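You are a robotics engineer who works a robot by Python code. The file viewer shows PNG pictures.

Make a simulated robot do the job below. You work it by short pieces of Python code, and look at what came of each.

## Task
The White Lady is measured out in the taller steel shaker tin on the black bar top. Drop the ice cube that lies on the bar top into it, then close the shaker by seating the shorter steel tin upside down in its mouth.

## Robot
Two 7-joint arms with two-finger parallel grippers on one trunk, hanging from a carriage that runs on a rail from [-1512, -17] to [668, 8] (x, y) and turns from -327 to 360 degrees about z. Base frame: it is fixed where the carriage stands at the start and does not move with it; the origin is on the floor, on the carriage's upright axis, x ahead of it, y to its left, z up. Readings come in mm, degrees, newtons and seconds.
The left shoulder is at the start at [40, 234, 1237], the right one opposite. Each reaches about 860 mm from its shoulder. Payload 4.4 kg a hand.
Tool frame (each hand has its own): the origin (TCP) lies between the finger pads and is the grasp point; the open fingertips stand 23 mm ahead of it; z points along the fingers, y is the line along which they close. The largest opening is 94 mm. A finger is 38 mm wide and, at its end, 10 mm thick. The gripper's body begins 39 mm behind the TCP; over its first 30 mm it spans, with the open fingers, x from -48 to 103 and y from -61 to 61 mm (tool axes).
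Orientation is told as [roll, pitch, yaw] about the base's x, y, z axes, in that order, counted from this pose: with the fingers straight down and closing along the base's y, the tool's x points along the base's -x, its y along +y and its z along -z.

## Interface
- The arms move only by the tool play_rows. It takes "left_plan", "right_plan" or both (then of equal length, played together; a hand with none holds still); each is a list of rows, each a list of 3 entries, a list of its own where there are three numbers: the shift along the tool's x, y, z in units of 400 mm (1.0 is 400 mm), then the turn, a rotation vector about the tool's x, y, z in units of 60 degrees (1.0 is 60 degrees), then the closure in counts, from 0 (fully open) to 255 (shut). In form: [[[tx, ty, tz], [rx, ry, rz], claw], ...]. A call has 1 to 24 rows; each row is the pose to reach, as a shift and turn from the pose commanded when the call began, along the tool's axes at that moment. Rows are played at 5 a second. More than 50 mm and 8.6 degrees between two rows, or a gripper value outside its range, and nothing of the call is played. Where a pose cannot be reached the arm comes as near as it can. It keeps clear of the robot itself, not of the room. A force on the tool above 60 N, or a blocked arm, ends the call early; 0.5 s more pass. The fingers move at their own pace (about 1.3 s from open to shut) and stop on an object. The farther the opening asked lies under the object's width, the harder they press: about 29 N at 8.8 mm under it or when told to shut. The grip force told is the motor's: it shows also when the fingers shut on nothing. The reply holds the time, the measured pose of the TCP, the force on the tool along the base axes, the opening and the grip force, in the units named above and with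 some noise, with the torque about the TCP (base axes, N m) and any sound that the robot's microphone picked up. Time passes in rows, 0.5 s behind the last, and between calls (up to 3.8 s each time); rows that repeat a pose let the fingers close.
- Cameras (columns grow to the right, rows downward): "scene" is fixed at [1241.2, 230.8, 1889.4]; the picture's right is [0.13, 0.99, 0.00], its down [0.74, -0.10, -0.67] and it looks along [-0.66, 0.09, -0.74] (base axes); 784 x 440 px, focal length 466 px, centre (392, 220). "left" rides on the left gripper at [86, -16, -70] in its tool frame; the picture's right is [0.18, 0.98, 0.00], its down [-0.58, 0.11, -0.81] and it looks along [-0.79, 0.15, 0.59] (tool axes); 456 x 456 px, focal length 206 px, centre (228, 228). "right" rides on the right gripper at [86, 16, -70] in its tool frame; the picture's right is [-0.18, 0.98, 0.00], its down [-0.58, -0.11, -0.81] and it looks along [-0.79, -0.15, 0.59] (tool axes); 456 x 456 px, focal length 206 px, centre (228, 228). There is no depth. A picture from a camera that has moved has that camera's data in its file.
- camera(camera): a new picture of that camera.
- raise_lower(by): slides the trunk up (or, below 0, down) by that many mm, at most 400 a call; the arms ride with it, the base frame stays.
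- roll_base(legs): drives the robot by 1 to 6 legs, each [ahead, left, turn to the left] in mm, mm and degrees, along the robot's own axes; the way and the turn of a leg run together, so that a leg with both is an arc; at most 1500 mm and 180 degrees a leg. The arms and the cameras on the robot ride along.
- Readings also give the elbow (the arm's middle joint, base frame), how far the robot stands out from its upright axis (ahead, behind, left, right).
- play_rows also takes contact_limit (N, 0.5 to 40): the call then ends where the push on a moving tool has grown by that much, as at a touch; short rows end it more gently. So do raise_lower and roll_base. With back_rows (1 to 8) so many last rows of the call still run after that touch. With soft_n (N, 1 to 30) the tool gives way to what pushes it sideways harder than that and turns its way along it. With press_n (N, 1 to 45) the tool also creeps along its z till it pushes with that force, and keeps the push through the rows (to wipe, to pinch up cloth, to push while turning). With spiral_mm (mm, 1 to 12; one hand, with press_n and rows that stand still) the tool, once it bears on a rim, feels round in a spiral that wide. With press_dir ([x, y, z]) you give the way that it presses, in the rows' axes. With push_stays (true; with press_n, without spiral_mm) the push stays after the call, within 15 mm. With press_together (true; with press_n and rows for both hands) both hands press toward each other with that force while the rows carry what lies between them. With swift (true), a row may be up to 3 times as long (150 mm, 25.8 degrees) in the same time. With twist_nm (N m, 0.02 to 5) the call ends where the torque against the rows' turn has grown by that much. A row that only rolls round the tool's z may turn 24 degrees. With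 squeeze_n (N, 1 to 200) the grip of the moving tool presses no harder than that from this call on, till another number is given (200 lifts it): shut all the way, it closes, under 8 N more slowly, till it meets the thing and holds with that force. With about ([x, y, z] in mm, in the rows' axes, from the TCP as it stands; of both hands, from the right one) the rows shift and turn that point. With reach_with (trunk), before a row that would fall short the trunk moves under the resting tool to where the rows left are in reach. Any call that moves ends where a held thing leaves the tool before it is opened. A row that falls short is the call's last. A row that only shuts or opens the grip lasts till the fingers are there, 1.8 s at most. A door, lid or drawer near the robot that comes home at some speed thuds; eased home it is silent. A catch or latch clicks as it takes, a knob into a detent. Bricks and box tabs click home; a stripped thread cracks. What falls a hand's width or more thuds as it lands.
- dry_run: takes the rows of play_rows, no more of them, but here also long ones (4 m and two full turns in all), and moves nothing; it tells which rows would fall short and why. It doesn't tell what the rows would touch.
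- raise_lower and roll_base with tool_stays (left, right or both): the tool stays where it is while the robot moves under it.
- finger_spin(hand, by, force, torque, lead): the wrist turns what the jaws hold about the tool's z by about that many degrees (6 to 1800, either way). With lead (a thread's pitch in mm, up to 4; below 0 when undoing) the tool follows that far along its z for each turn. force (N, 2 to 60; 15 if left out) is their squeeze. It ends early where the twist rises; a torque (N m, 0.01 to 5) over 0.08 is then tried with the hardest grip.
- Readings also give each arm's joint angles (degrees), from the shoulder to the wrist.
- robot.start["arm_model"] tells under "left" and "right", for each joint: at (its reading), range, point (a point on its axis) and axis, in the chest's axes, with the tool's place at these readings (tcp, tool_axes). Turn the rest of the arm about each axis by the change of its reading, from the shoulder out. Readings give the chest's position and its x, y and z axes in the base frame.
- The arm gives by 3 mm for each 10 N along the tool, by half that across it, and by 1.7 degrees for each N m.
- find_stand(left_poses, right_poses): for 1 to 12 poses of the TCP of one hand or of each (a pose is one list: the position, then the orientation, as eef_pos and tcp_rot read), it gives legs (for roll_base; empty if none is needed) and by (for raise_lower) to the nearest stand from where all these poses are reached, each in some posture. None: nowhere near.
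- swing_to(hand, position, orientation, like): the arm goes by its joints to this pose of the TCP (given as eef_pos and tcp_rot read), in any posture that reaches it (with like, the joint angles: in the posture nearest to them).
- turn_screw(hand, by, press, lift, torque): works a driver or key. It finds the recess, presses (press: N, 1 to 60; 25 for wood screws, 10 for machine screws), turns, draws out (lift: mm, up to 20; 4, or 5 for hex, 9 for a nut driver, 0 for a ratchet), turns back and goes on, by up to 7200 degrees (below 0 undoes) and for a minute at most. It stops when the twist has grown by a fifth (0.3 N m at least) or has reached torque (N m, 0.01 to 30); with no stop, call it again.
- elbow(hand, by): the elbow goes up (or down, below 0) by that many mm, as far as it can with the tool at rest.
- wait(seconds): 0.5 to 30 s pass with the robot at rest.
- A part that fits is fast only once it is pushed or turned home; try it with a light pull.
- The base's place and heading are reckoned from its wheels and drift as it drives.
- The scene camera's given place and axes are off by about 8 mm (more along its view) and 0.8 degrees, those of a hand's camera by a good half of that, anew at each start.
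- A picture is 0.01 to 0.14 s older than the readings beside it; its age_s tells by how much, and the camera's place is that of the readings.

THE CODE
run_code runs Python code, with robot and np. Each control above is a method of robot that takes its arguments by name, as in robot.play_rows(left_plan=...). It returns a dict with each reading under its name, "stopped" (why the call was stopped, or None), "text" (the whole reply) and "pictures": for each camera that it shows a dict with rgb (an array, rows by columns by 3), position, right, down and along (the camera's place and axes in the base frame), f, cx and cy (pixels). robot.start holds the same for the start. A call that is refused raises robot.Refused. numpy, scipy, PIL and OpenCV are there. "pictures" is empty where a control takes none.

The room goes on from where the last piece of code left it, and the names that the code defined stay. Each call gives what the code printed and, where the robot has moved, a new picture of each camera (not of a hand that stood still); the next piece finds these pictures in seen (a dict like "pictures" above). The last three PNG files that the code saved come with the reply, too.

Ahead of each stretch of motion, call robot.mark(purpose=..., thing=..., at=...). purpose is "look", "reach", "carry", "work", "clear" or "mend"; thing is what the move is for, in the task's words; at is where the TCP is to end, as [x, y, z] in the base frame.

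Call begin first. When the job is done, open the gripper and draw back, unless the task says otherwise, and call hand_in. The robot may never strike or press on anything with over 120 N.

Request:
begin()

```text
The code runs in /workdir/runs/start0.
clock: 0.0
left_eef_pos: [375.1, 396.9, 1436.9]
left_tcp_rot: [0.0, 0.0, 0.1]
left_force: [0.3, 0.5, -0.4]
left_torque: [0.01, 0.04, -0.03]
left_gripper_width: 93.9
left_finger_force: 0.1
left_joint angles: [-2.9, 132.5, 28.2, 95.5, 136.1, -103.8, 23.6]
left_elbow: [81.8, 501.4, 1501.2]
right_eef_pos: [617.2, 19.6, 1378.5]
right_tcp_rot: [0.1, 0.0, 0.0]
right_force: [-0.1, 0.2, 1.3]
right_torque: [0.02, -0.01, -0.02]
right_gripper_width: 94.1
right_finger_force: 0.1
right_joint angles: [115.8, -11.7, -79.6, 21.0, -84.8, 115.2, -143.9]
right_elbow: [362.3, -129.4, 1398.8]
trunk travel left (down, up): [-374.0, 396.0]
robot x, y, heading: [4.1, -1.4, 0.0]
stands out: [672.0, 94.0, 583.0, 302.0]
chest position: [-1.0, -0.4, 1237.3]
chest axes: [[1.0, 0.0, 0.0], [0.0, 1.0, 0.0], [0.0, 0.0, 1.0]]
at 0 s; pictures: scene, right, left
```

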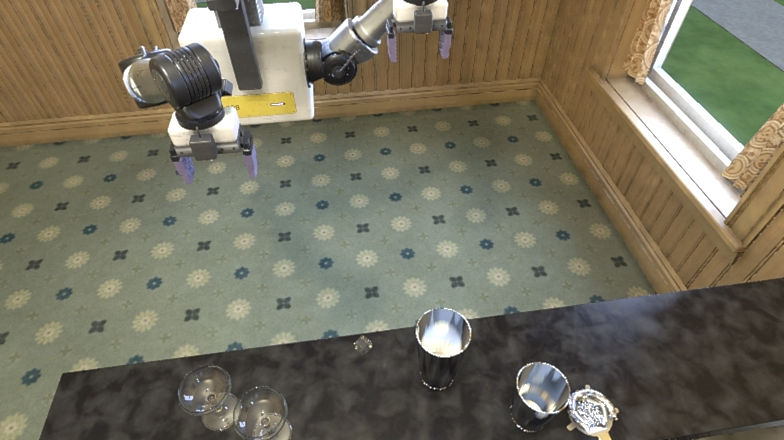

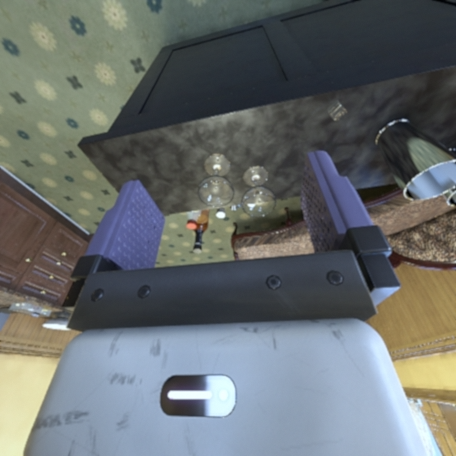

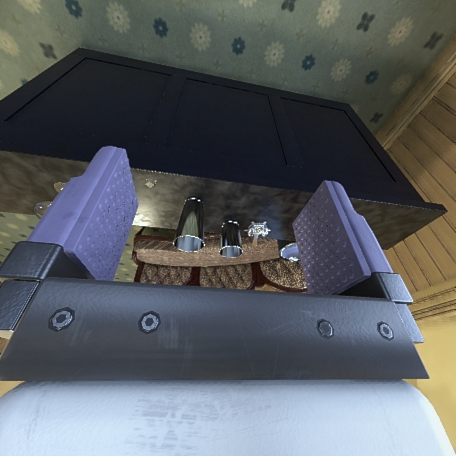

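```python
from PIL import Image
import json
s=robot.start
print(s.keys())
print(json.dumps(s['arm_model'],default=lambda o:np.asarray(o).tolist()))
for k,p in s['pictures'].items():
    print(k,{a:(np.round(b,4).tolist() if not isinstance(b,str) else b) for a,b in p.items() if a!='rgb'})
P0=s['pictures']
def crop(p,box,sc,name):
    im=Image.fromarray(p['rgb']).crop(box)
    im=im.resize((im.width*sc,im.height*sc),Image.BICUBIC); im.save(name)
crop(P0['scene'],(330,280,650,440),4,'a.png')
crop(P0['left'],(120,150,320,290),6,'b.png')
crop(P0['right'],(300,70,456,230),6,'c.png')
```

```text
dict_keys(['stopped', 'text', 'clock', 'left_eef_pos', 'left_tcp_rot', 'left_force', 'left_torque', 'left_gripper_width', 'left_finger_force', 'left_joint angles', 'left_elbow', 'right_eef_pos', 'right_tcp_rot', 'right_force', 'right_torque', 'right_gripper_width', 'right_finger_force', 'right_joint angles', 'right_elbow', 'trunk travel left (down, up)', 'robot x, y, heading', 'stands out', 'chest position', 'chest axes', 'pictures', 'arm_model'])
{"left": {"at": [-2.85, 132.48, 28.23, 95.45, 136.15, -103.82, 23.62], "range": [[-66.0, 170.0], [-23.0, 147.0], [-147.0, 147.0], [2.0, 144.0], [-164.0, 164.0], [-115.0, 115.0], [-172.0, 172.0]], "point": [[40.0, 161.4, 0.0], [40.0, 234.3, 0.0], [43.8, 317.2, 75.8], [80.6, 500.6, 262.1], [177.1, 482.2, 308.9], [374.1, 396.3, 361.9], [374.1, 396.3, 306.9]], "axis": [[0.0, -1.0, 0.0], [0.9988, 0.0, -0.0497], [-0.0336, -0.7376, -0.6745], [0.4401, 0.595, -0.6726], [-0.8901, 0.388, -0.2391], [-0.3995, -0.9167, -0.0002], [-0.0003, -0.0001, 1.0]], "slides": [false, false, false, false, false, false, false], "tcp": [374.1, 396.3, 199.9], "tool_axes": [[-1.0, -0.0012, -0.0003], [-0.0012, 1.0, 0.0001], [0.0003, 0.0001, -1.0]]}, "right": {"at": [115.84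, -11.67, -79.6, 20.96, -84.82, 115.16, -143.87], "range": [[-66.0, 170.0], [-23.0, 147.0], [-147.0, 147.0], [2.0, 144.0], [-164.0, 164.0], [-115.0, 115.0], [-172.0, 172.0]], "point": [[40.0, -161.4, 0.0], [40.0, -234.4, 0.0], [139.0, -211.6, 48.0], [362.0, -128.5, 162.3], [455.5, -98.7, 209.2], [617.3, 19.4, 303.4], [617.3, 19.4, 248.4]], "axis": [[0.0, -1.0, 0.0], [0.4359, 0.0, -0.9], [0.8814, 0.2023, 0.4269], [-0.3959, -0.1768, 0.9011], [0.7308, 0.5336, 0.4258], [-0.5896, 0.8077, -0.0003], [0.0007, 0.0001, -1.0]], "slides": [false, false, false, false, false, false, false], "tcp": [617.4, 19.4, 141.4], "tool_axes": [[-1.0, 0.0001, -0.0007], [0.0001, 1.0, 0.0001], [0.0007, 0.0001, -1.0]]}}
scene {'position': [1241.2, 230.8, 1889.4], 'right': [0.1336, 0.991, 0.0], 'down': [0.7375, -0.0994, -0.668], 'along': [-0.6621, 0.0892, -0.7441], 'f': 465.5, 'cx': 392.0, 'cy': 220.0, 'age_s': 0.041}
right {'position': [532.8, 34.9, 1447.8], 'right': [0.1841, 0.9829, 0.0005], 'down': [0.5816, -0.1094, 0.8061], 'along': [0.7923, -0.1481, -0.5919], 'f': 206.3, 'cx': 228.0, 'cy': 228.0, 'age_s': 0.028}
left {'position': [288.4, 381.0, 1507.4], 'right': [-0.1855, 0.9827, 0.0008], 'down': [0.5797, 0.1087, 0.8075], 'along': [0.7934, 0.1503, -0.5899], 'f': 206.3, 'cx': 228.0, 'cy': 228.0, 'age_s': 0.044}
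at 0 s; pictures: a.png, b.png, c.png
```

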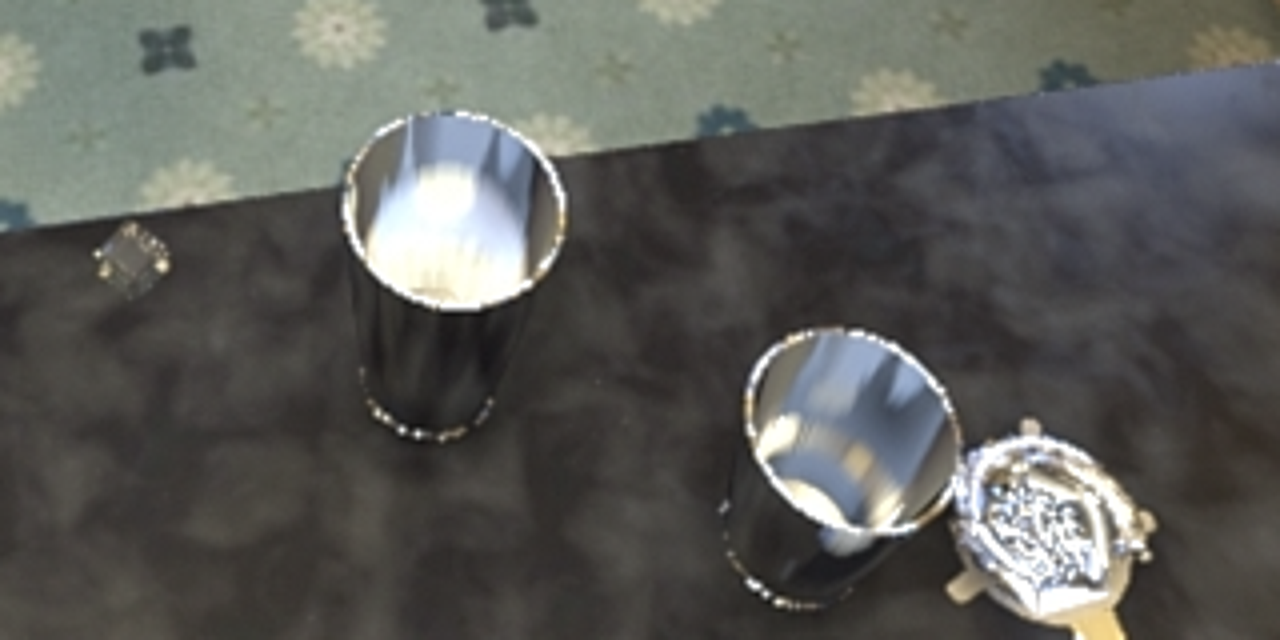

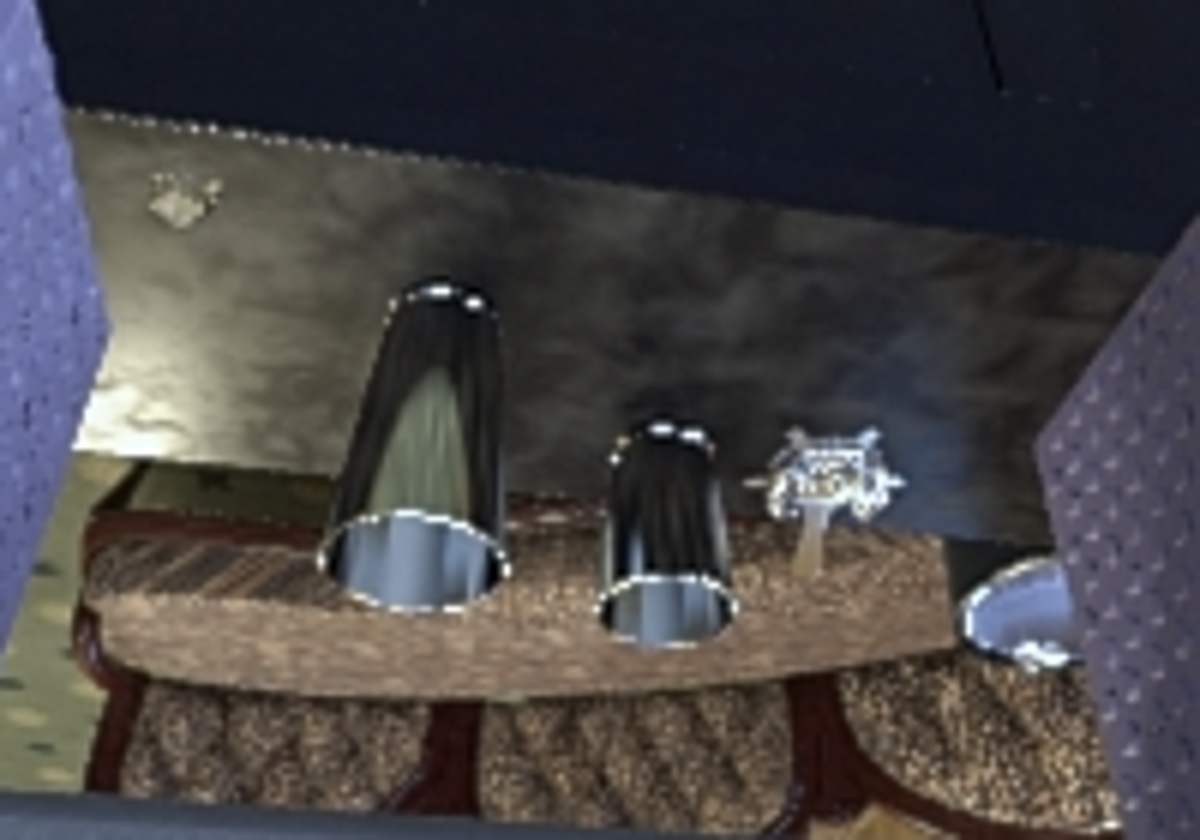

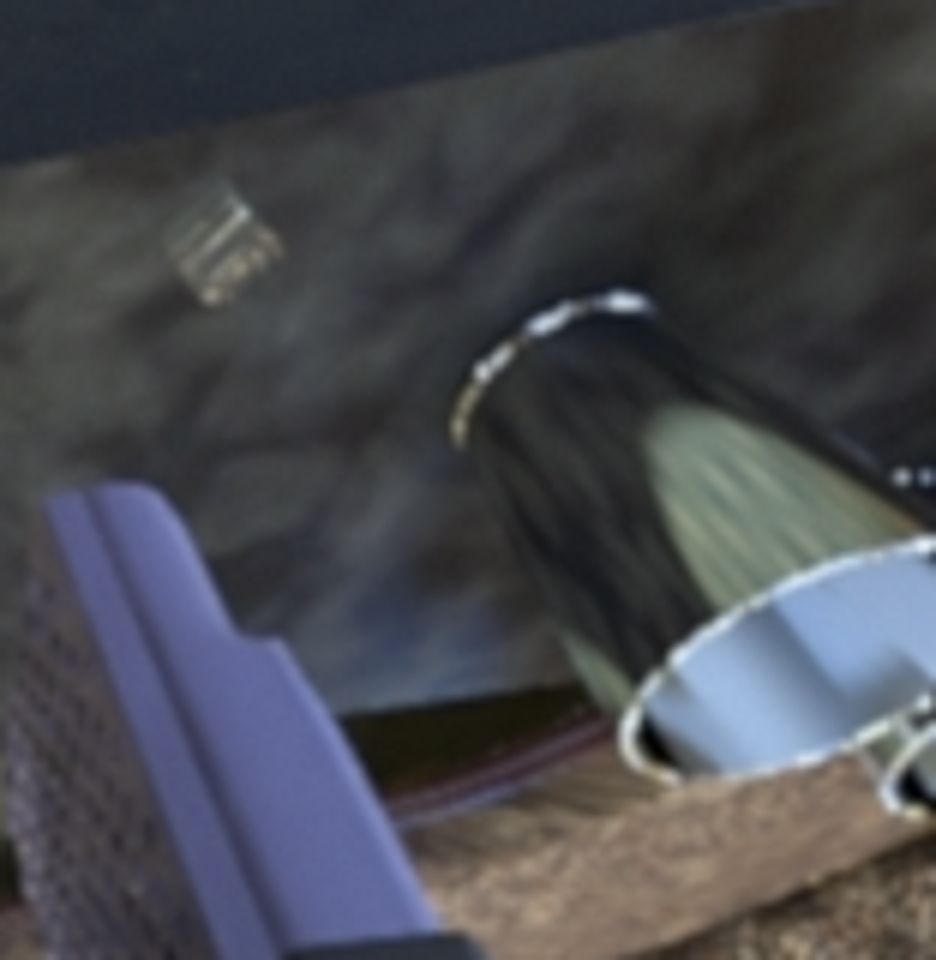

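```python
from scipy.spatial.transform import Rotation as Rot, Slerp
from scipy.optimize import least_squares
import cv2
np.set_printoptions(precision=2,suppress=True,linewidth=150)
def ray(p,u,v):
    d=np.array(p['along'])+np.array(p['right'])*(u-p['cx'])/p['f']+np.array(p['down'])*(v-p['cy'])/p['f']
    return np.array(p['position'],float),d/np.linalg.norm(d)
def proj(p,X):
    X=np.asarray(X,float)-np.array(p['position'])
    z=X@np.array(p['along'])
    return np.stack([p['cx']+p['f']*(X@np.array(p['right']))/z,p['cy']+p['f']*(X@np.array(p['down']))/z],-1)
def tri(obs):
    A=np.zeros((3,3));b=np.zeros(3)
    for p,u,v in obs:
        o,d=ray(p,u,v);M=np.eye(3)-np.outer(d,d);A+=M;b+=M@o
    X=np.linalg.solve(A,b)
    return X,[np.round(proj(p,X)-[u,v],1) for p,u,v in obs]
def onz(p,u,v,z):
    o,d=ray(p,u,v);return o+d*(z-o[2])/d[2]
S,L,R=P0['scene'],P0['left'],P0['right']
print('cube',tri([(S,363.2,345),(L,150.8,182.6),(R,337.5,110)]))
print('tall rim',tri([(S,443.6,332.7),(L,189,243.5)]))
print('short rim',tri([(S,543.3,387.7),(L,231.3,251.8)]))
print('strainer',tri([(S,591,412),(L,258.5,228.5)]))
print('corner',tri([(S,62.5,374),(R,78,144)]))
ims=[robot.camera(camera='scene') for _ in range(6)]
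print(ims[0]['text'])
avg=np.mean([i['pictures']['scene']['rgb'].astype(float) for i in ims],0)
S2=dict(S);S2['rgb']=np.clip(255*(avg/255)**0.6,0,255).astype(np.uint8)
crop(S2,(400,295,490,400),10,'a.png')
crop(S2,(495,350,625,440),9,'b.png')
crop(S2,(343,325,383,365),20,'c.png')
```

```text
cube (array([778.99, 225.52, 990.84]), [array([-3.2, -0.8]), array([ 2.1, -0.6]), array([0.2, 1.9])])
tall rim (array([ 863.22,  367.37, 1159.33]), [array([-2.6,  0.2]), array([1.4, 0.4])])
short rim (array([ 964.35,  523.53, 1116.43]), [array([-1.1,  0.2]), array([0.5, 0.2])])
strainer (array([974.18, 647.58, 983.06]), [array([-1.3,  0.3]), array([0.5, 0.2])])
corner (array([ 751.49, -386.8 ,  969.81]), [array([-1.3, -0.4]), array([ 1. , -0.3])])
taken
at 0 s; pictures: a.png, b.png, c.png
```

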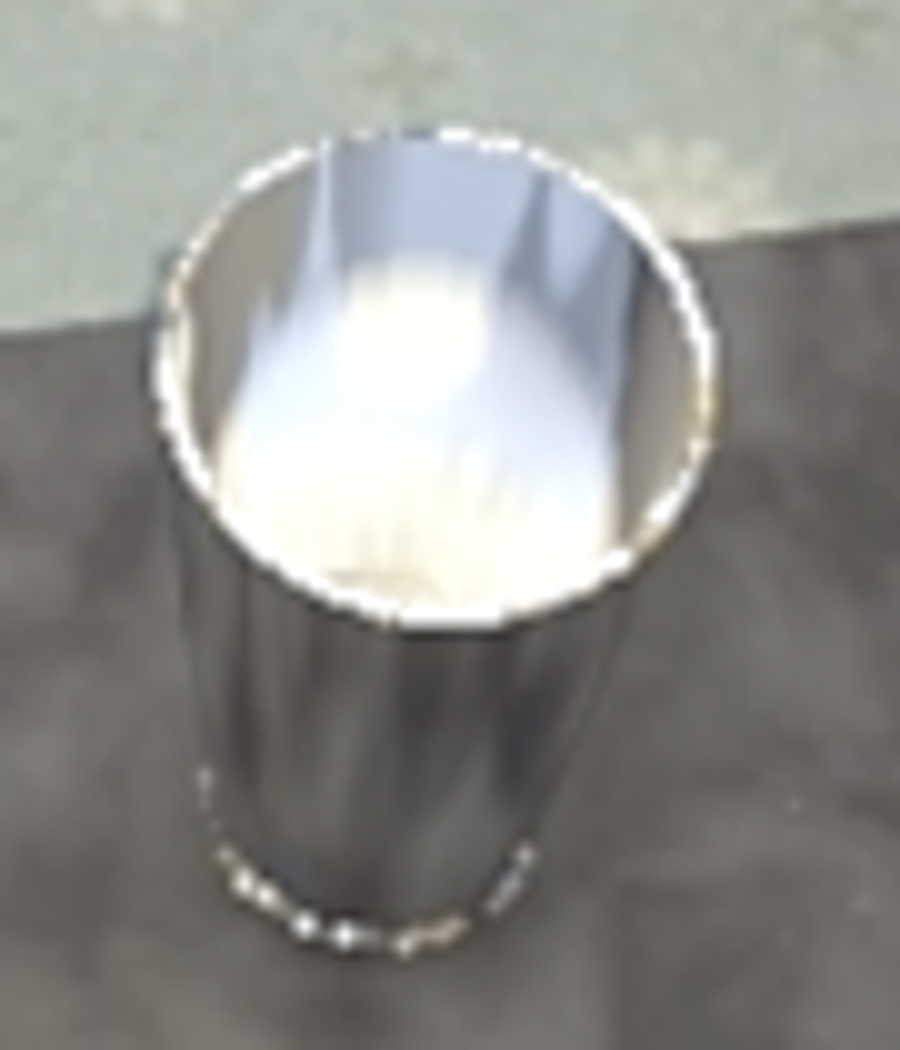

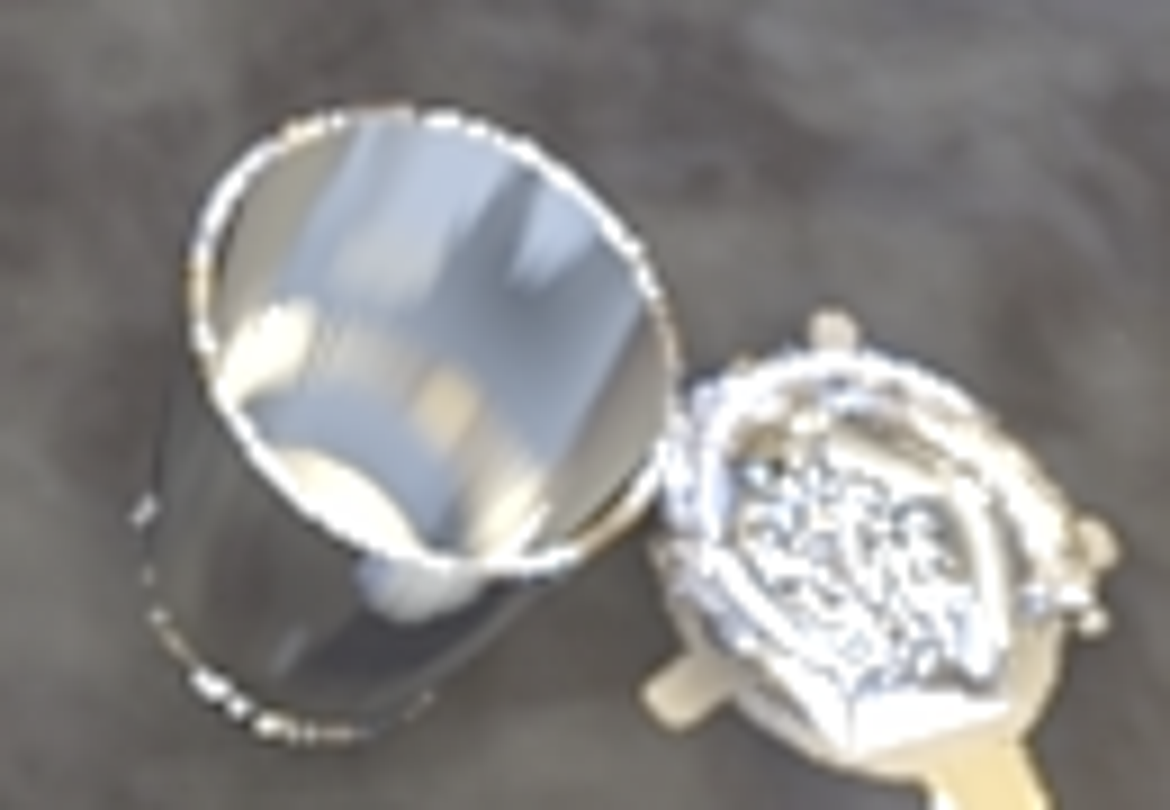

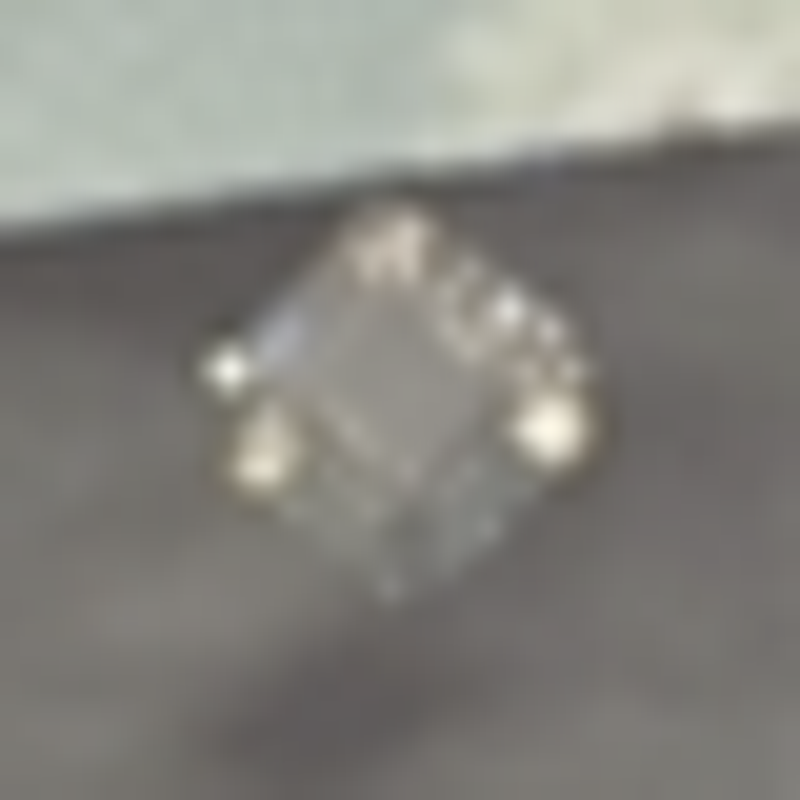

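```python
def circ(c,r,n=360):
    t=np.linspace(0,2*np.pi,n,endpoint=False)
    return np.array(c)+r*np.stack([np.cos(t),np.sin(t),0*t],1)
def fitcirc(p,pts,z):
    X=np.array([onz(p,u,v,z) for u,v in pts])[:,:2]
    r=least_squares(lambda a:np.linalg.norm(X-a[:2],axis=1)-a[2],[*X.mean(0),40])
    return r.x,np.std(r.fun)
tallS=np.array([(165,365),(180,290),(250,182),(310,148),(450,135),(540,158),(630,222),(685,300),(708,370),(700,445),(660,520),(610,568),(490,620),(410,620),(320,592),(255,548),(195,478)])/10+[400,295]
tallSb=np.array([(205,778),(225,855),(243,882),(265,900),(305,925),(345,935),(405,942),(447,930),(505,895),(527,853)])/10+[400,295]
shS=np.array([(203,250),(230,185),(300,132),(390,112),(450,122),(530,155),(630,250),(670,340),(668,440),(635,500),(560,560),(500,568),(420,560),(330,522),(260,455),(205,335)])/9+[495,350]
shSb=np.array([(143,508),(148,573),(160,617),(208,685),(237,708),(270,726),(310,733),(350,735),(425,700)])/9+[495,350]
for z in (1150,1155,1160): print('tall rim',z,fitcirc(S,tallS,z))
for z in (965,970,975,980): print('tall base',z,fitcirc(S,tallSb,z))
for z in (1105,1110,1116): print('short rim',z,fitcirc(S,shS,z))
for z in (965,970,975,980): print('short base',z,fitcirc(S,shSb,z))
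for uv in [(390,200),(215,370),(410,500),(590,365)]:
    print(onz(S,343+uv[0]/20,325+uv[1]/20,1000))
for uv in [(235,470),(395,605),(580,450)]:
    print(onz(S,343+uv[0]/20,325+uv[1]/20,975))
print('edge',onz(S,62.5,374,973),onz(S,343,337.3,973),onz(S,490,317,973),onz(S,783,278,973))
crop(S2,(100,0,470,200),4,'a.png')
L2=dict(L);L2['rgb']=np.clip(255*(np.mean([robot.camera(camera='left')['pictures']['left']['rgb'] for _ in range(5)],0)/255)**0.8,0,255).astype(np.uint8)
crop(L2,(0,0,456,456),3,'b.png')
crop(R,(150,130,310,270),7,'c.png')
```

```text
tall rim 1150 (array([856.55, 373.6 ,  47.46]), np.float64(0.4642382450553057))
tall rim 1155 (array([859.16, 372.63,  47.13]), np.float64(0.4610989547858041))
tall rim 1160 (array([861.76, 371.67,  46.81]), np.float64(0.45795966451629483))
tall base 965 (array([850.22, 377.5 ,  34.9 ]), np.float64(0.44312169523978145))
tall base 970 (array([852.34, 376.7 ,  34.71]), np.float64(0.44072488814738686))
tall base 975 (array([854.45, 375.91,  34.52]), np.float64(0.43832808105500587))
tall base 980 (array([856.57, 375.12,  34.33]), np.float64(0.4359312739626302))
short rim 1105 (array([958.83, 530.33,  44.18]), np.float64(0.2767391692838645))
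short rim 1110 (array([960.63, 528.42,  43.9 ]), np.float64(0.27497515112167065))
short rim 1116 (array([962.79, 526.13,  43.56]), np.float64(0.2728583293270241))
short base 965 (array([954.84, 537.16,  34.07]), np.float64(0.410709436540621))
short base 970 (array([956.39, 535.5 ,  33.89]), np.float64(0.4084879445645235))
short base 975 (array([957.94, 533.84,  33.7 ]), np.float64(0.40626645258843413))
short base 980 (array([959.49, 532.19,  33.52]), np.float64(0.40404496061233264))
[ 763.43  232.6  1000.  ]
[ 780.33  212.84 1000.  ]
[ 797.46  231.53 1000.  ]
[ 784.96  251.44 1000.  ]
[779.12 213.53 975.  ]
[796.55 228.9  975.  ]
[781.72 249.93 975.  ]
edge [ 754.38 -381.8   973.  ] [748.74 190.46 973.  ] [742.91 518.3  973.  ] [ 733.9 1237.9  973. ]
at 0 s; pictures: a.png, b.png, c.png
```

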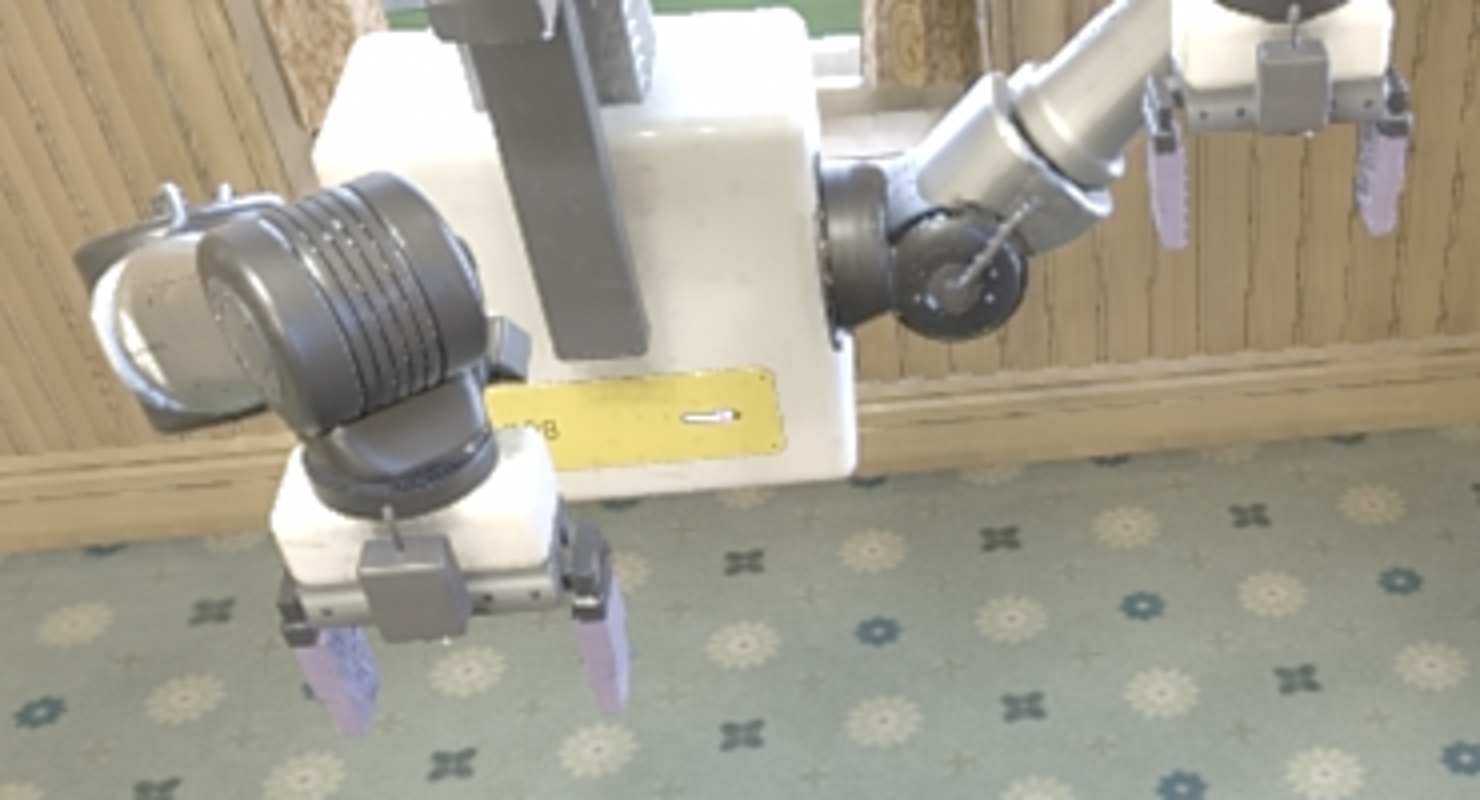

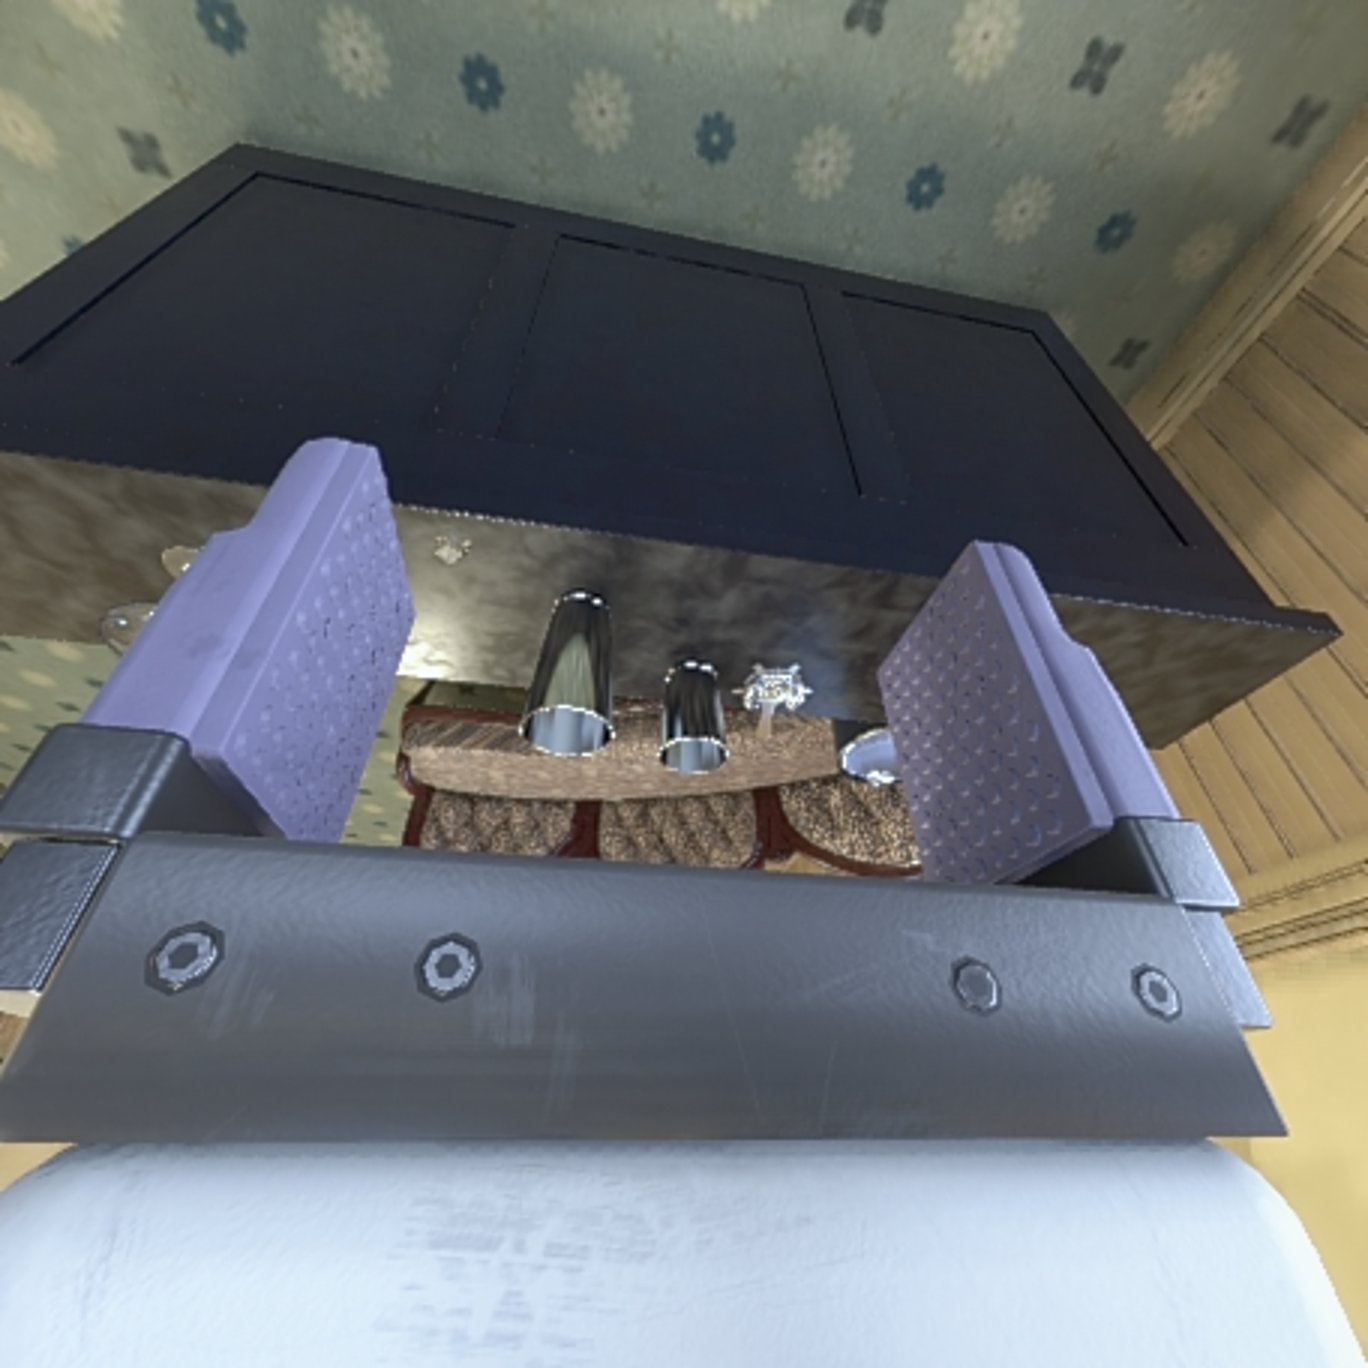

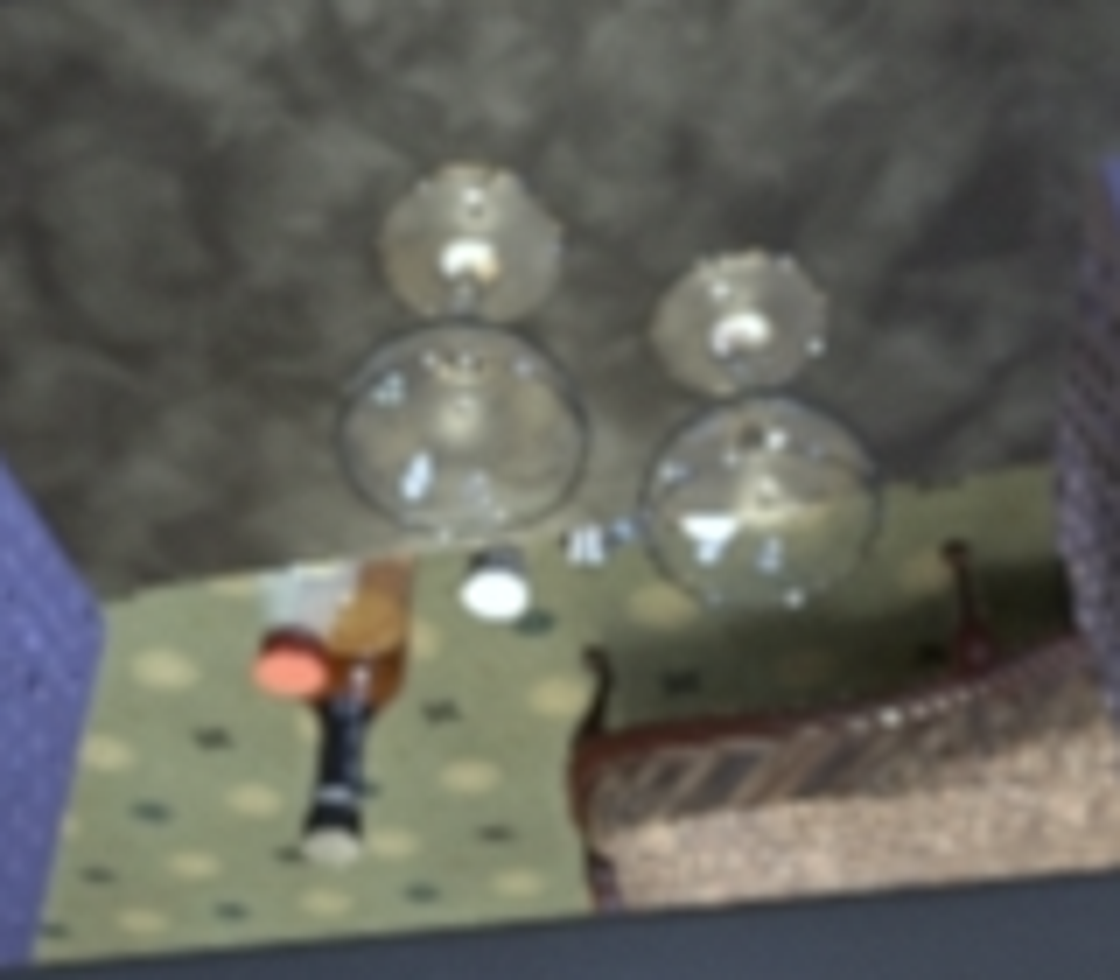

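```python
R0=np.diag([-1.,1,-1])
def Rof(rpy): return Rot.from_euler('xyz',rpy,degrees=True).as_matrix()@R0
def rpyof(Rm): return Rot.from_matrix(Rm@R0.T).as_euler('xyz',degrees=True)
def Rz(a): return Rot.from_euler('z',a,degrees=True).as_matrix()
def Ry(a): return Rot.from_euler('y',a,degrees=True).as_matrix()
def ori(az,tilt,roll):
    # az: heading of the fingers, tilt 0=down 90=level, roll about the tool's z
    return Rz(az)@Ry(-tilt)@R0@Rz(roll)
def rows(cur,poses,claw):
    p0,Rc=cur;out=[]
    for i,(p,Rm) in enumerate(poses):
        c=claw[i] if hasattr(claw,'__len__') else claw
        out.append([(Rc.T@(np.array(p)-p0)/400).tolist(),(Rot.from_matrix(Rc.T@Rm).as_rotvec(degrees=True)/60).tolist(),int(round(c))])
    return out
AM=s['arm_model']
def fk(q,hand='left'):
    m=AM[hand];T=np.eye(4);pts=[]
    for i in range(7):
        a=np.array(m['axis'][i]);a/=np.linalg.norm(a);p=np.array(m['point'][i])
        pts.append(T[:3,:3]@p+T[:3,3])
        Ri=Rot.from_rotvec(a*np.radians(q[i]-m['at'][i])).as_matrix()
        Ti=np.eye(4);Ti[:3,:3]=Ri;Ti[:3,3]=p-Ri@p;T=T@Ti
    return T[:3,:3]@np.array(m['tcp'])+T[:3,3],T[:3,:3]@np.array(m['tool_axes']).T,np.array(pts)
rng=np.array(AM['left']['range'])
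def ik(p,Rm,q0,chest,w=0.02):
    def f(q):
        t,Rq,_=fk(q)
        return np.r_[t+chest-p,300*Rot.from_matrix(Rq.T@Rm).as_rotvec(),w*(q-q0)]
    r=least_squares(f,np.clip(q0,rng[:,0]+.01,rng[:,1]-.01),bounds=(rng[:,0],rng[:,1]))
    return r.x,np.linalg.norm(r.fun[:6])
def sim(way,chest,q,n=6):
    for a,b in zip(way[:-1],way[1:]):
        a=np.array(a,float);b=np.array(b,float);em=0
        for t in np.linspace(0,1,n+1)[1:]:
            w=a+(b-a)*t;q,e=ik(w[:3],ori(*w[3:]),q,chest);em=max(em,e)
        print(b,np.round(q),round(em,1),np.round(fk(q)[2][3]+chest))
    return q
q0=np.array(s['left_joint angles'])
cur=(np.array(s['left_eef_pos']),Rof(s['left_tcp_rot']))
for dx in (240,):
  for r0,r1 in ((-40.5,-180),(49.5,180)):
    way=[[375+dx,397,1437,0,0,0],[779,228,1100,0,0,r0],[779,228,1000,0,0,r0],[779,228,1200,0,0,r0],[860,372,1210,0,0,r0],[860,372,1160,0,0,r0],[860,372,1230,0,0,r0],
     [830,500,1200,0,45,(r0+r1)/2],[850,527,1060,0,90,r1],[954,527,1046,0,90,r1],[954,527,1150,0,90,r1],[900,480,1260,0,90,r1/2],[852,372,1260,0,90,0],[852,372,1195,0,90,0]]
    sim(way,np.array([dx,0,1237.3]),q0)
    print(robot.dry_run(left_plan=rows(cur,[(np.array(w[:3])-[dx,0,0],ori(*w[3:])) for w in way[1:]],0))['text'])
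```

```text
[ 779.   228.  1100.     0.     0.   -40.5] [-54. 147.  41. 100. 118. -61.  87.] 0.0 [ 558.  421. 1407.]
[ 779.   228.  1000.     0.     0.   -40.5] [-66. 147.  41.  99. 108. -54.  92.] 2.7 [ 587.  421. 1348.]
[ 779.   228.  1200.     0.     0.   -40.5] [-49. 145.  49.  96. 122. -74.  85.] 0.0 [ 533.  431. 1433.]
[ 860.   372.  1210.     0.     0.   -40.5] [-55. 141.  47.  70. 122. -83.  59.] 0.0 [ 543.  451. 1395.]
[ 860.   372.  1160.     0.     0.   -40.5] [-59. 140.  46.  73. 120. -78.  61.] 0.0 [ 549.  457. 1376.]
[ 860.   372.  1230.     0.     0.   -40.5] [-54. 142.  48.  68. 122. -85.  59.] 0.0 [ 542.  448. 1402.]
[ 830.    500.   1200.      0.     45.   -110.25] [-39. 112.  37.  96.  86. -42. 139.] 0.0 [ 398.  575. 1342.]
[ 850.  527. 1060.    0.   90. -180.] [-65. 117.  22.  92. 126.  47. 164.] 41.4 [ 454.  564. 1286.]
[ 954.  527. 1046.    0.   90. -180.] [-66. 134.  14.  80. 139.  46. 172.] 49.0 [ 535.  498. 1318.]
[ 954.  527. 1150.    0.   90. -180.] [-66. 127.  30.  74. 128.  33. 172.] 38.8 [ 507.  525. 1311.]
[ 900.  480. 1260.    0.   90.  -90.] [-36. 147.  -8.  95. 143.  45.  95.] 0.0 [ 490.  442. 1470.]
[ 852.  372. 1260.    0.   90.    0.] [-31. 147.   2. 115. 161.  52. -18.] 0.0 [ 468.  438. 1491.]
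[ 852.  372. 1195.    0.   90.    0.] [-40. 145.   3. 114. 158.  60. -18.] 0.0 [ 503.  445. 1453.]
left hand would fall short: row 8, 9, 10 (row 8: joint 1, 7 at its end (1 is at the shoulder); short by 69.0 mm and 44.0 degrees; another posture of the arm reaches the last pose; with reach_with the robot looks for a place from which the rows are in reach)
[ 779.   228.  1100.     0.     0.    49.5] [-55. 147.  41. 100. 118. -61.  -3.] 0.0 [ 558.  421. 1407.]
[ 779.   228.  1000.     0.     0.    49.5] [-66. 147.  41.  99. 108. -54.   2.] 2.7 [ 587.  421. 1348.]
[ 779.   228.  1200.     0.     0.    49.5] [-49. 145.  49.  96. 122. -74.  -5.] 0.0 [ 533.  431. 1433.]
[ 860.   372.  1210.     0.     0.    49.5] [-55. 141.  47.  70. 122. -83. -31.] 0.0 [ 544.  451. 1395.]
[ 860.   372.  1160.     0.     0.    49.5] [-59. 140.  46.  73. 120. -78. -29.] 0.0 [ 549.  457. 1376.]
[ 860.   372.  1230.     0.     0.    49.5] [-54. 142.  48.  68. 122. -85. -31.] 0.0 [ 542.  448. 1402.]
[ 830.    500.   1200.      0.     45.    114.75] [-47. 109.  47.  96.  83. -46. -87.] 0.0 [ 399.  581. 1320.]
[ 850.  527. 1060.    0.   90.  180.] [-66. 116.  24.  92. -54. -47. -16.] 0.0 [ 451.  566. 1282.]
[ 954.  527. 1046.    0.   90.  180.] [-66. 144.   0.  77. -41. -53.   9.] 39.2 [ 568.  457. 1331.]
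[ 954.  527. 1150.    0.   90.  180.] [-59. 145.  -2.  74. -43. -48.  14.] 27.0 [ 558.  451. 1366.]
[ 900.  480. 1260.    0.   90.   90.] [-40. 124.  19.  95. -29. -30.  59.] 0.0 [ 442.  538. 1387.]
[ 852.  372. 1260.    0.   90.    0.] [-51. 115.  46. 115.  -4. -44. 110.] 0.0 [ 435.  563. 1333.]
[ 852.  372. 1195.    0.   90.    0.] [-61. 115.  46. 114. -15. -48. 118.] 0.0 [ 449.  563. 1306.]
left hand would fall short: row 8, 9, 10, 11 (row 8: joint 1, 5 at its end (1 is at the shoulder); short by 68.0 mm and 133.0 degrees; another posture of the arm reaches the last pose; with reach_with the robot looks for a place from which the rows are in reach)
at 0 s; pictures: scene
```

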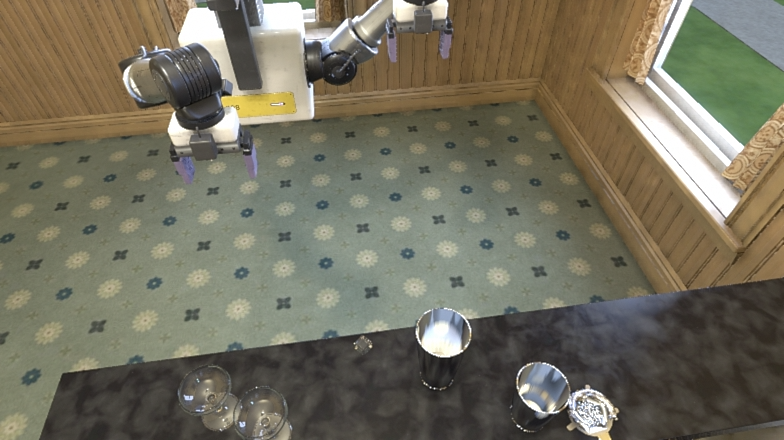

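```python
import time
t0=time.time()
for dx in (220,280):
 for dz in (-120,-180):
  for az in (-20,0,15):
    r0,r1=-40.5,-180
    d=np.array([np.cos(np.radians(az)),np.sin(np.radians(az))])
    g=np.array([962,527])-8*d; pg=g-100*d
    way=[[375+dx,397,1437+dz,0,0,0],[779,228,1100,0,0,r0],[779,228,1000,0,0,r0],[779,228,1200,0,0,r0],[860,372,1210,0,0,r0],[860,372,1160,0,0,r0],[860,372,1230,0,0,r0],
     [840,520,1200,az/2,45,(r0+r1)/2],[*pg,1060,az,90,r1],[*g,1046,az,90,r1],[*g,1150,az,90,r1],[900,480,1260,az,90,r1/2],[852,372,1260,az,90,0],[852,372,1195,az,90,0]]
    print(dx,dz,az,robot.dry_run(left_plan=rows(cur,[(np.array(w[:3])-[dx,0,dz],ori(*w[3:])) for w in way[1:]],0))['text'][:170].split('\n')[0])
    if dx==220 and dz==-120: sim(way,np.array([dx,0,1237.3+dz]),q0,4)
print(time.time()-t0)
```

```text
220 -120 -20 left hand would fall short: row 6, 8, 9, 10, 11 (row 6: joint 1, 2, 6 at its end (1 is at the shoulder); short by 10.0 mm and 0.0 degrees; another posture of the arm reac
[ 779.   228.  1100.     0.     0.   -40.5] [-49. 147.  49.  90. 125. -77.  81.] 0.0 [ 519.  419. 1318.]
[ 779.   228.  1000.     0.     0.   -40.5] [-56. 147.  45.  95. 118. -66.  85.] 0.0 [ 543.  421. 1280.]
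[ 779.   228.  1200.     0.     0.   -40.5] [-48. 147.  61.  81. 124. -93.  80.] 0.0 [ 513.  415. 1328.]
[ 860.   372.  1210.     0.     0.   -40.5] [ -60.  147.   71.   48.  110. -106.   54.] 0.0 [ 551.  414. 1274.]
[ 860.   372.  1160.     0.     0.   -40.5] [ -63.  143.   71.   56.  109. -100.   57.] 0.0 [ 547.  436. 1254.]
[ 860.   372.  1230.     0.     0.   -40.5] [ -65.  147.   90.   45.   96. -114.   54.] 3.8 [ 561.  412. 1256.]
[ 840.    520.   1200.    -10.     45.   -110.25] [-66. 114.  88.  76.  94. -67. 111.] 0.0 [ 426.  564. 1190.]
[ 860.51  563.94 1060.    -20.     90.   -180.  ] [-66. 102.  61.  85. 164. -11. 110.] 66.1 [ 359.  596. 1145.]
[ 954.48  529.74 1046.    -20.     90.   -180.  ] [-66. 116.  55.  77. 164.  -4. 118.] 99.0 [ 439.  559. 1177.]
[ 954.48  529.74 1150.    -20.     90.   -180.  ] [-66. 118.  64.  68. 164. -14. 117.] 87.3 [ 450.  551. 1187.]
[ 900.  480. 1260.  -20.   90.  -90.] [-60. 115.  70.  76. 147. -14.  44.] 34.2 [ 427.  560. 1201.]
[ 852.  372. 1260.  -20.   90.    0.] [-25. 131.  18. 100. 125.  16.   0.] 0.0 [ 392.  512. 1333.]
[ 852.  372. 1195.  -20.   90.    0.] [-30. 130.  16. 103. 126.  25.  -4.] 0.0 [ 409.  516. 1317.]
220 -120 0 left hand would fall short: row 6, 12, 13 (row 6: joint 1, 2, 6 at its end (1 is at the shoulder); short by 10.0 mm and 0.0 degrees; another posture of the arm reaches th
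[ 779.   228.  1100.     0.     0.   -40.5] [-49. 147.  49.  90. 125. -77.  81.] 0.0 [ 519.  419. 1318.]
[ 779.   228.  1000.     0.     0.   -40.5] [-56. 147.  45.  95. 118. -66.  85.] 0.0 [ 543.  421. 1280.]
[ 779.   228.  1200.     0.     0.   -40.5] [-48. 147.  61.  81. 124. -93.  80.] 0.0 [ 513.  415. 1328.]
[ 860.   372.  1210.     0.     0.   -40.5] [ -60.  147.   71.   48.  110. -106.   54.] 0.0 [ 551.  414. 1274.]
[ 860.   372.  1160.     0.     0.   -40.5] [ -63.  143.   71.   56.  109. -100.   57.] 0.0 [ 547.  436. 1254.]
[ 860.   372.  1230.     0.     0.   -40.5] [ -65.  147.   90.   45.   96. -114.   54.] 3.8 [ 561.  412. 1256.]
[ 840.    520.   1200.      0.     45.   -110.25] [-66. 114.  88.  79.  85. -68. 124.] 0.0 [ 426.  563. 1190.]
[ 854.  527. 1060.    0.   90. -180.] [-60. 108.  41.  94. 139.  25. 142.] 47.4 [ 388.  584. 1165.]
[ 954.  527. 1046.    0.   90. -180.] [-66. 129.  32.  71. 129.  29. 172.] 4.8 [ 497.  516. 1194.]
[ 954.  527. 1150.    0.   90. -180.] [-55. 128.  33.  71. 131.  18. 170.] 0.0 [ 476.  518. 1235.]
[ 900.  480. 1260.    0.   90.  -90.] [-28. 147.  -2.  86. 139.  26.  99.] 0.0 [ 436.  439. 1379.]
[ 852.  372. 1260.    0.   90.    0.] [-21. 147.   5. 105. 164.  33. -19.] 12.6 [ 401.  436. 1401.]
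[ 852.  372. 1195.    0.   90.    0.] [-27. 147.   4. 109. 164.  43. -20.] 10.1 [ 431.  436. 1384.]
220 -120 15 left hand would fall short: row 6 (row 6: joint 1, 2, 6 at its end (1 is at the shoulder); short by 10.0 mm and 0.0 degrees; another posture of the arm reaches the last p
[ 779.   228.  1100.     0.     0.   -40.5] [-49. 147.  49.  90. 125. -77.  81.] 0.0 [ 519.  419. 1318.]
[ 779.   228.  1000.     0.     0.   -40.5] [-56. 147.  45.  95. 118. -66.  85.] 0.0 [ 543.  421. 1280.]
[ 779.   228.  1200.     0.     0.   -40.5] [-48. 147.  61.  81. 124. -93.  80.] 0.0 [ 513.  415. 1328.]
[ 860.   372.  1210.     0.     0.   -40.5] [ -60.  147.   71.   48.  110. -106.   54.] 0.0 [ 551.  414. 1274.]
[ 860.   372.  1160.     0.     0.   -40.5] [ -63.  143.   71.   56.  109. -100.   57.] 0.0 [ 547.  436. 1254.]
[ 860.   372.  1230.     0.     0.   -40.5] [ -65.  147.   90.   45.   96. -114.   54.] 3.8 [ 561.  412. 1256.]
[ 840.    520.   1200.      7.5    45.   -110.25] [-66. 115.  88.  81.  79. -70. 134.] 0.0 [ 429.  562. 1191.]
[ 857.68  499.05 1060.     15.     90.   -180.  ] [-44. 140.   0. 100. 164.  56. 160.] 62.0 [ 481.  477. 1301.]
[ 954.27  524.93 1046.     15.     90.   -180.  ] [-60. 144.   8.  74. 163.  43. 168.] 0.0 [ 541.  448. 1246.]
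[ 954.27  524.93 1150.     15.     90.   -180.  ] [-48. 147.   3.  75. 164.  34. 169.] 4.8 [ 514.  437. 1306.]
[ 900.  480. 1260.   15.   90.  -90.] [-29. 147.  -1.  88. 164.  29.  76.] 31.2 [ 438.  439. 1378.]
[ 852.  372. 1260.   15.   90.    0.] [-22. 147.   1. 106. 164.  40. -19.] 77.6 [ 405.  438. 1398.]
[ 852.  372. 1195.   15.   90.    0.] [-28. 147.   1. 109. 164.  50. -19.] 75.2 [ 436.  438. 1380.]
220 -180 -20 left hand would fall short: row 4, 5, 6, 7, 8, 9, 10, 11 (row 4: joint 2, 6 at its end (1 is at the shoulder); short by 83.0 mm and 0.0 degrees; another posture of the ar
220 -180 0 left hand would fall short: row 4, 5, 6, 7 (row 4: joint 2, 6 at its end (1 is at the shoulder); short by 83.0 mm and 0.0 degrees; another posture of the arm reaches the 
220 -180 15 left hand would fall short: row 4, 5, 6, 7 (row 4: joint 2, 6 at its end (1 is at the shoulder); short by 83.0 mm and 0.0 degrees; another posture of the arm reaches the 
280 -120 -20 left hand would fall short: row 8, 9, 10, 11 (row 8: joint 1, 5 at its end (1 is at the shoulder); short by 34.0 mm and 19.0 degrees; another posture of the arm reaches t
280 -120 0 left hand would fall short: row 8, 9, 10, 11, 12, 13 (row 8: joint 7 at its end (1 is at the shoulder); short by 50.0 mm and 32.0 degrees; another posture of the arm reac
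280 -120 15 every row is in reach
280 -180 -20 left hand would fall short: row 8, 9, 10 (row 8: joint 1, 5 at its end (1 is at the shoulder); short by 15.0 mm and 7.0 degrees; another posture of the arm reaches the la
280 -180 0 left hand would fall short: row 8, 9, 10, 11, 12, 13 (row 8: joint 1, 7 at its end (1 is at the shoulder); short by 44.0 mm and 28.0 degrees; another posture of the arm r
280 -180 15 every row is in reach
14.363240957260132
at 0 s; pictures: scene
```

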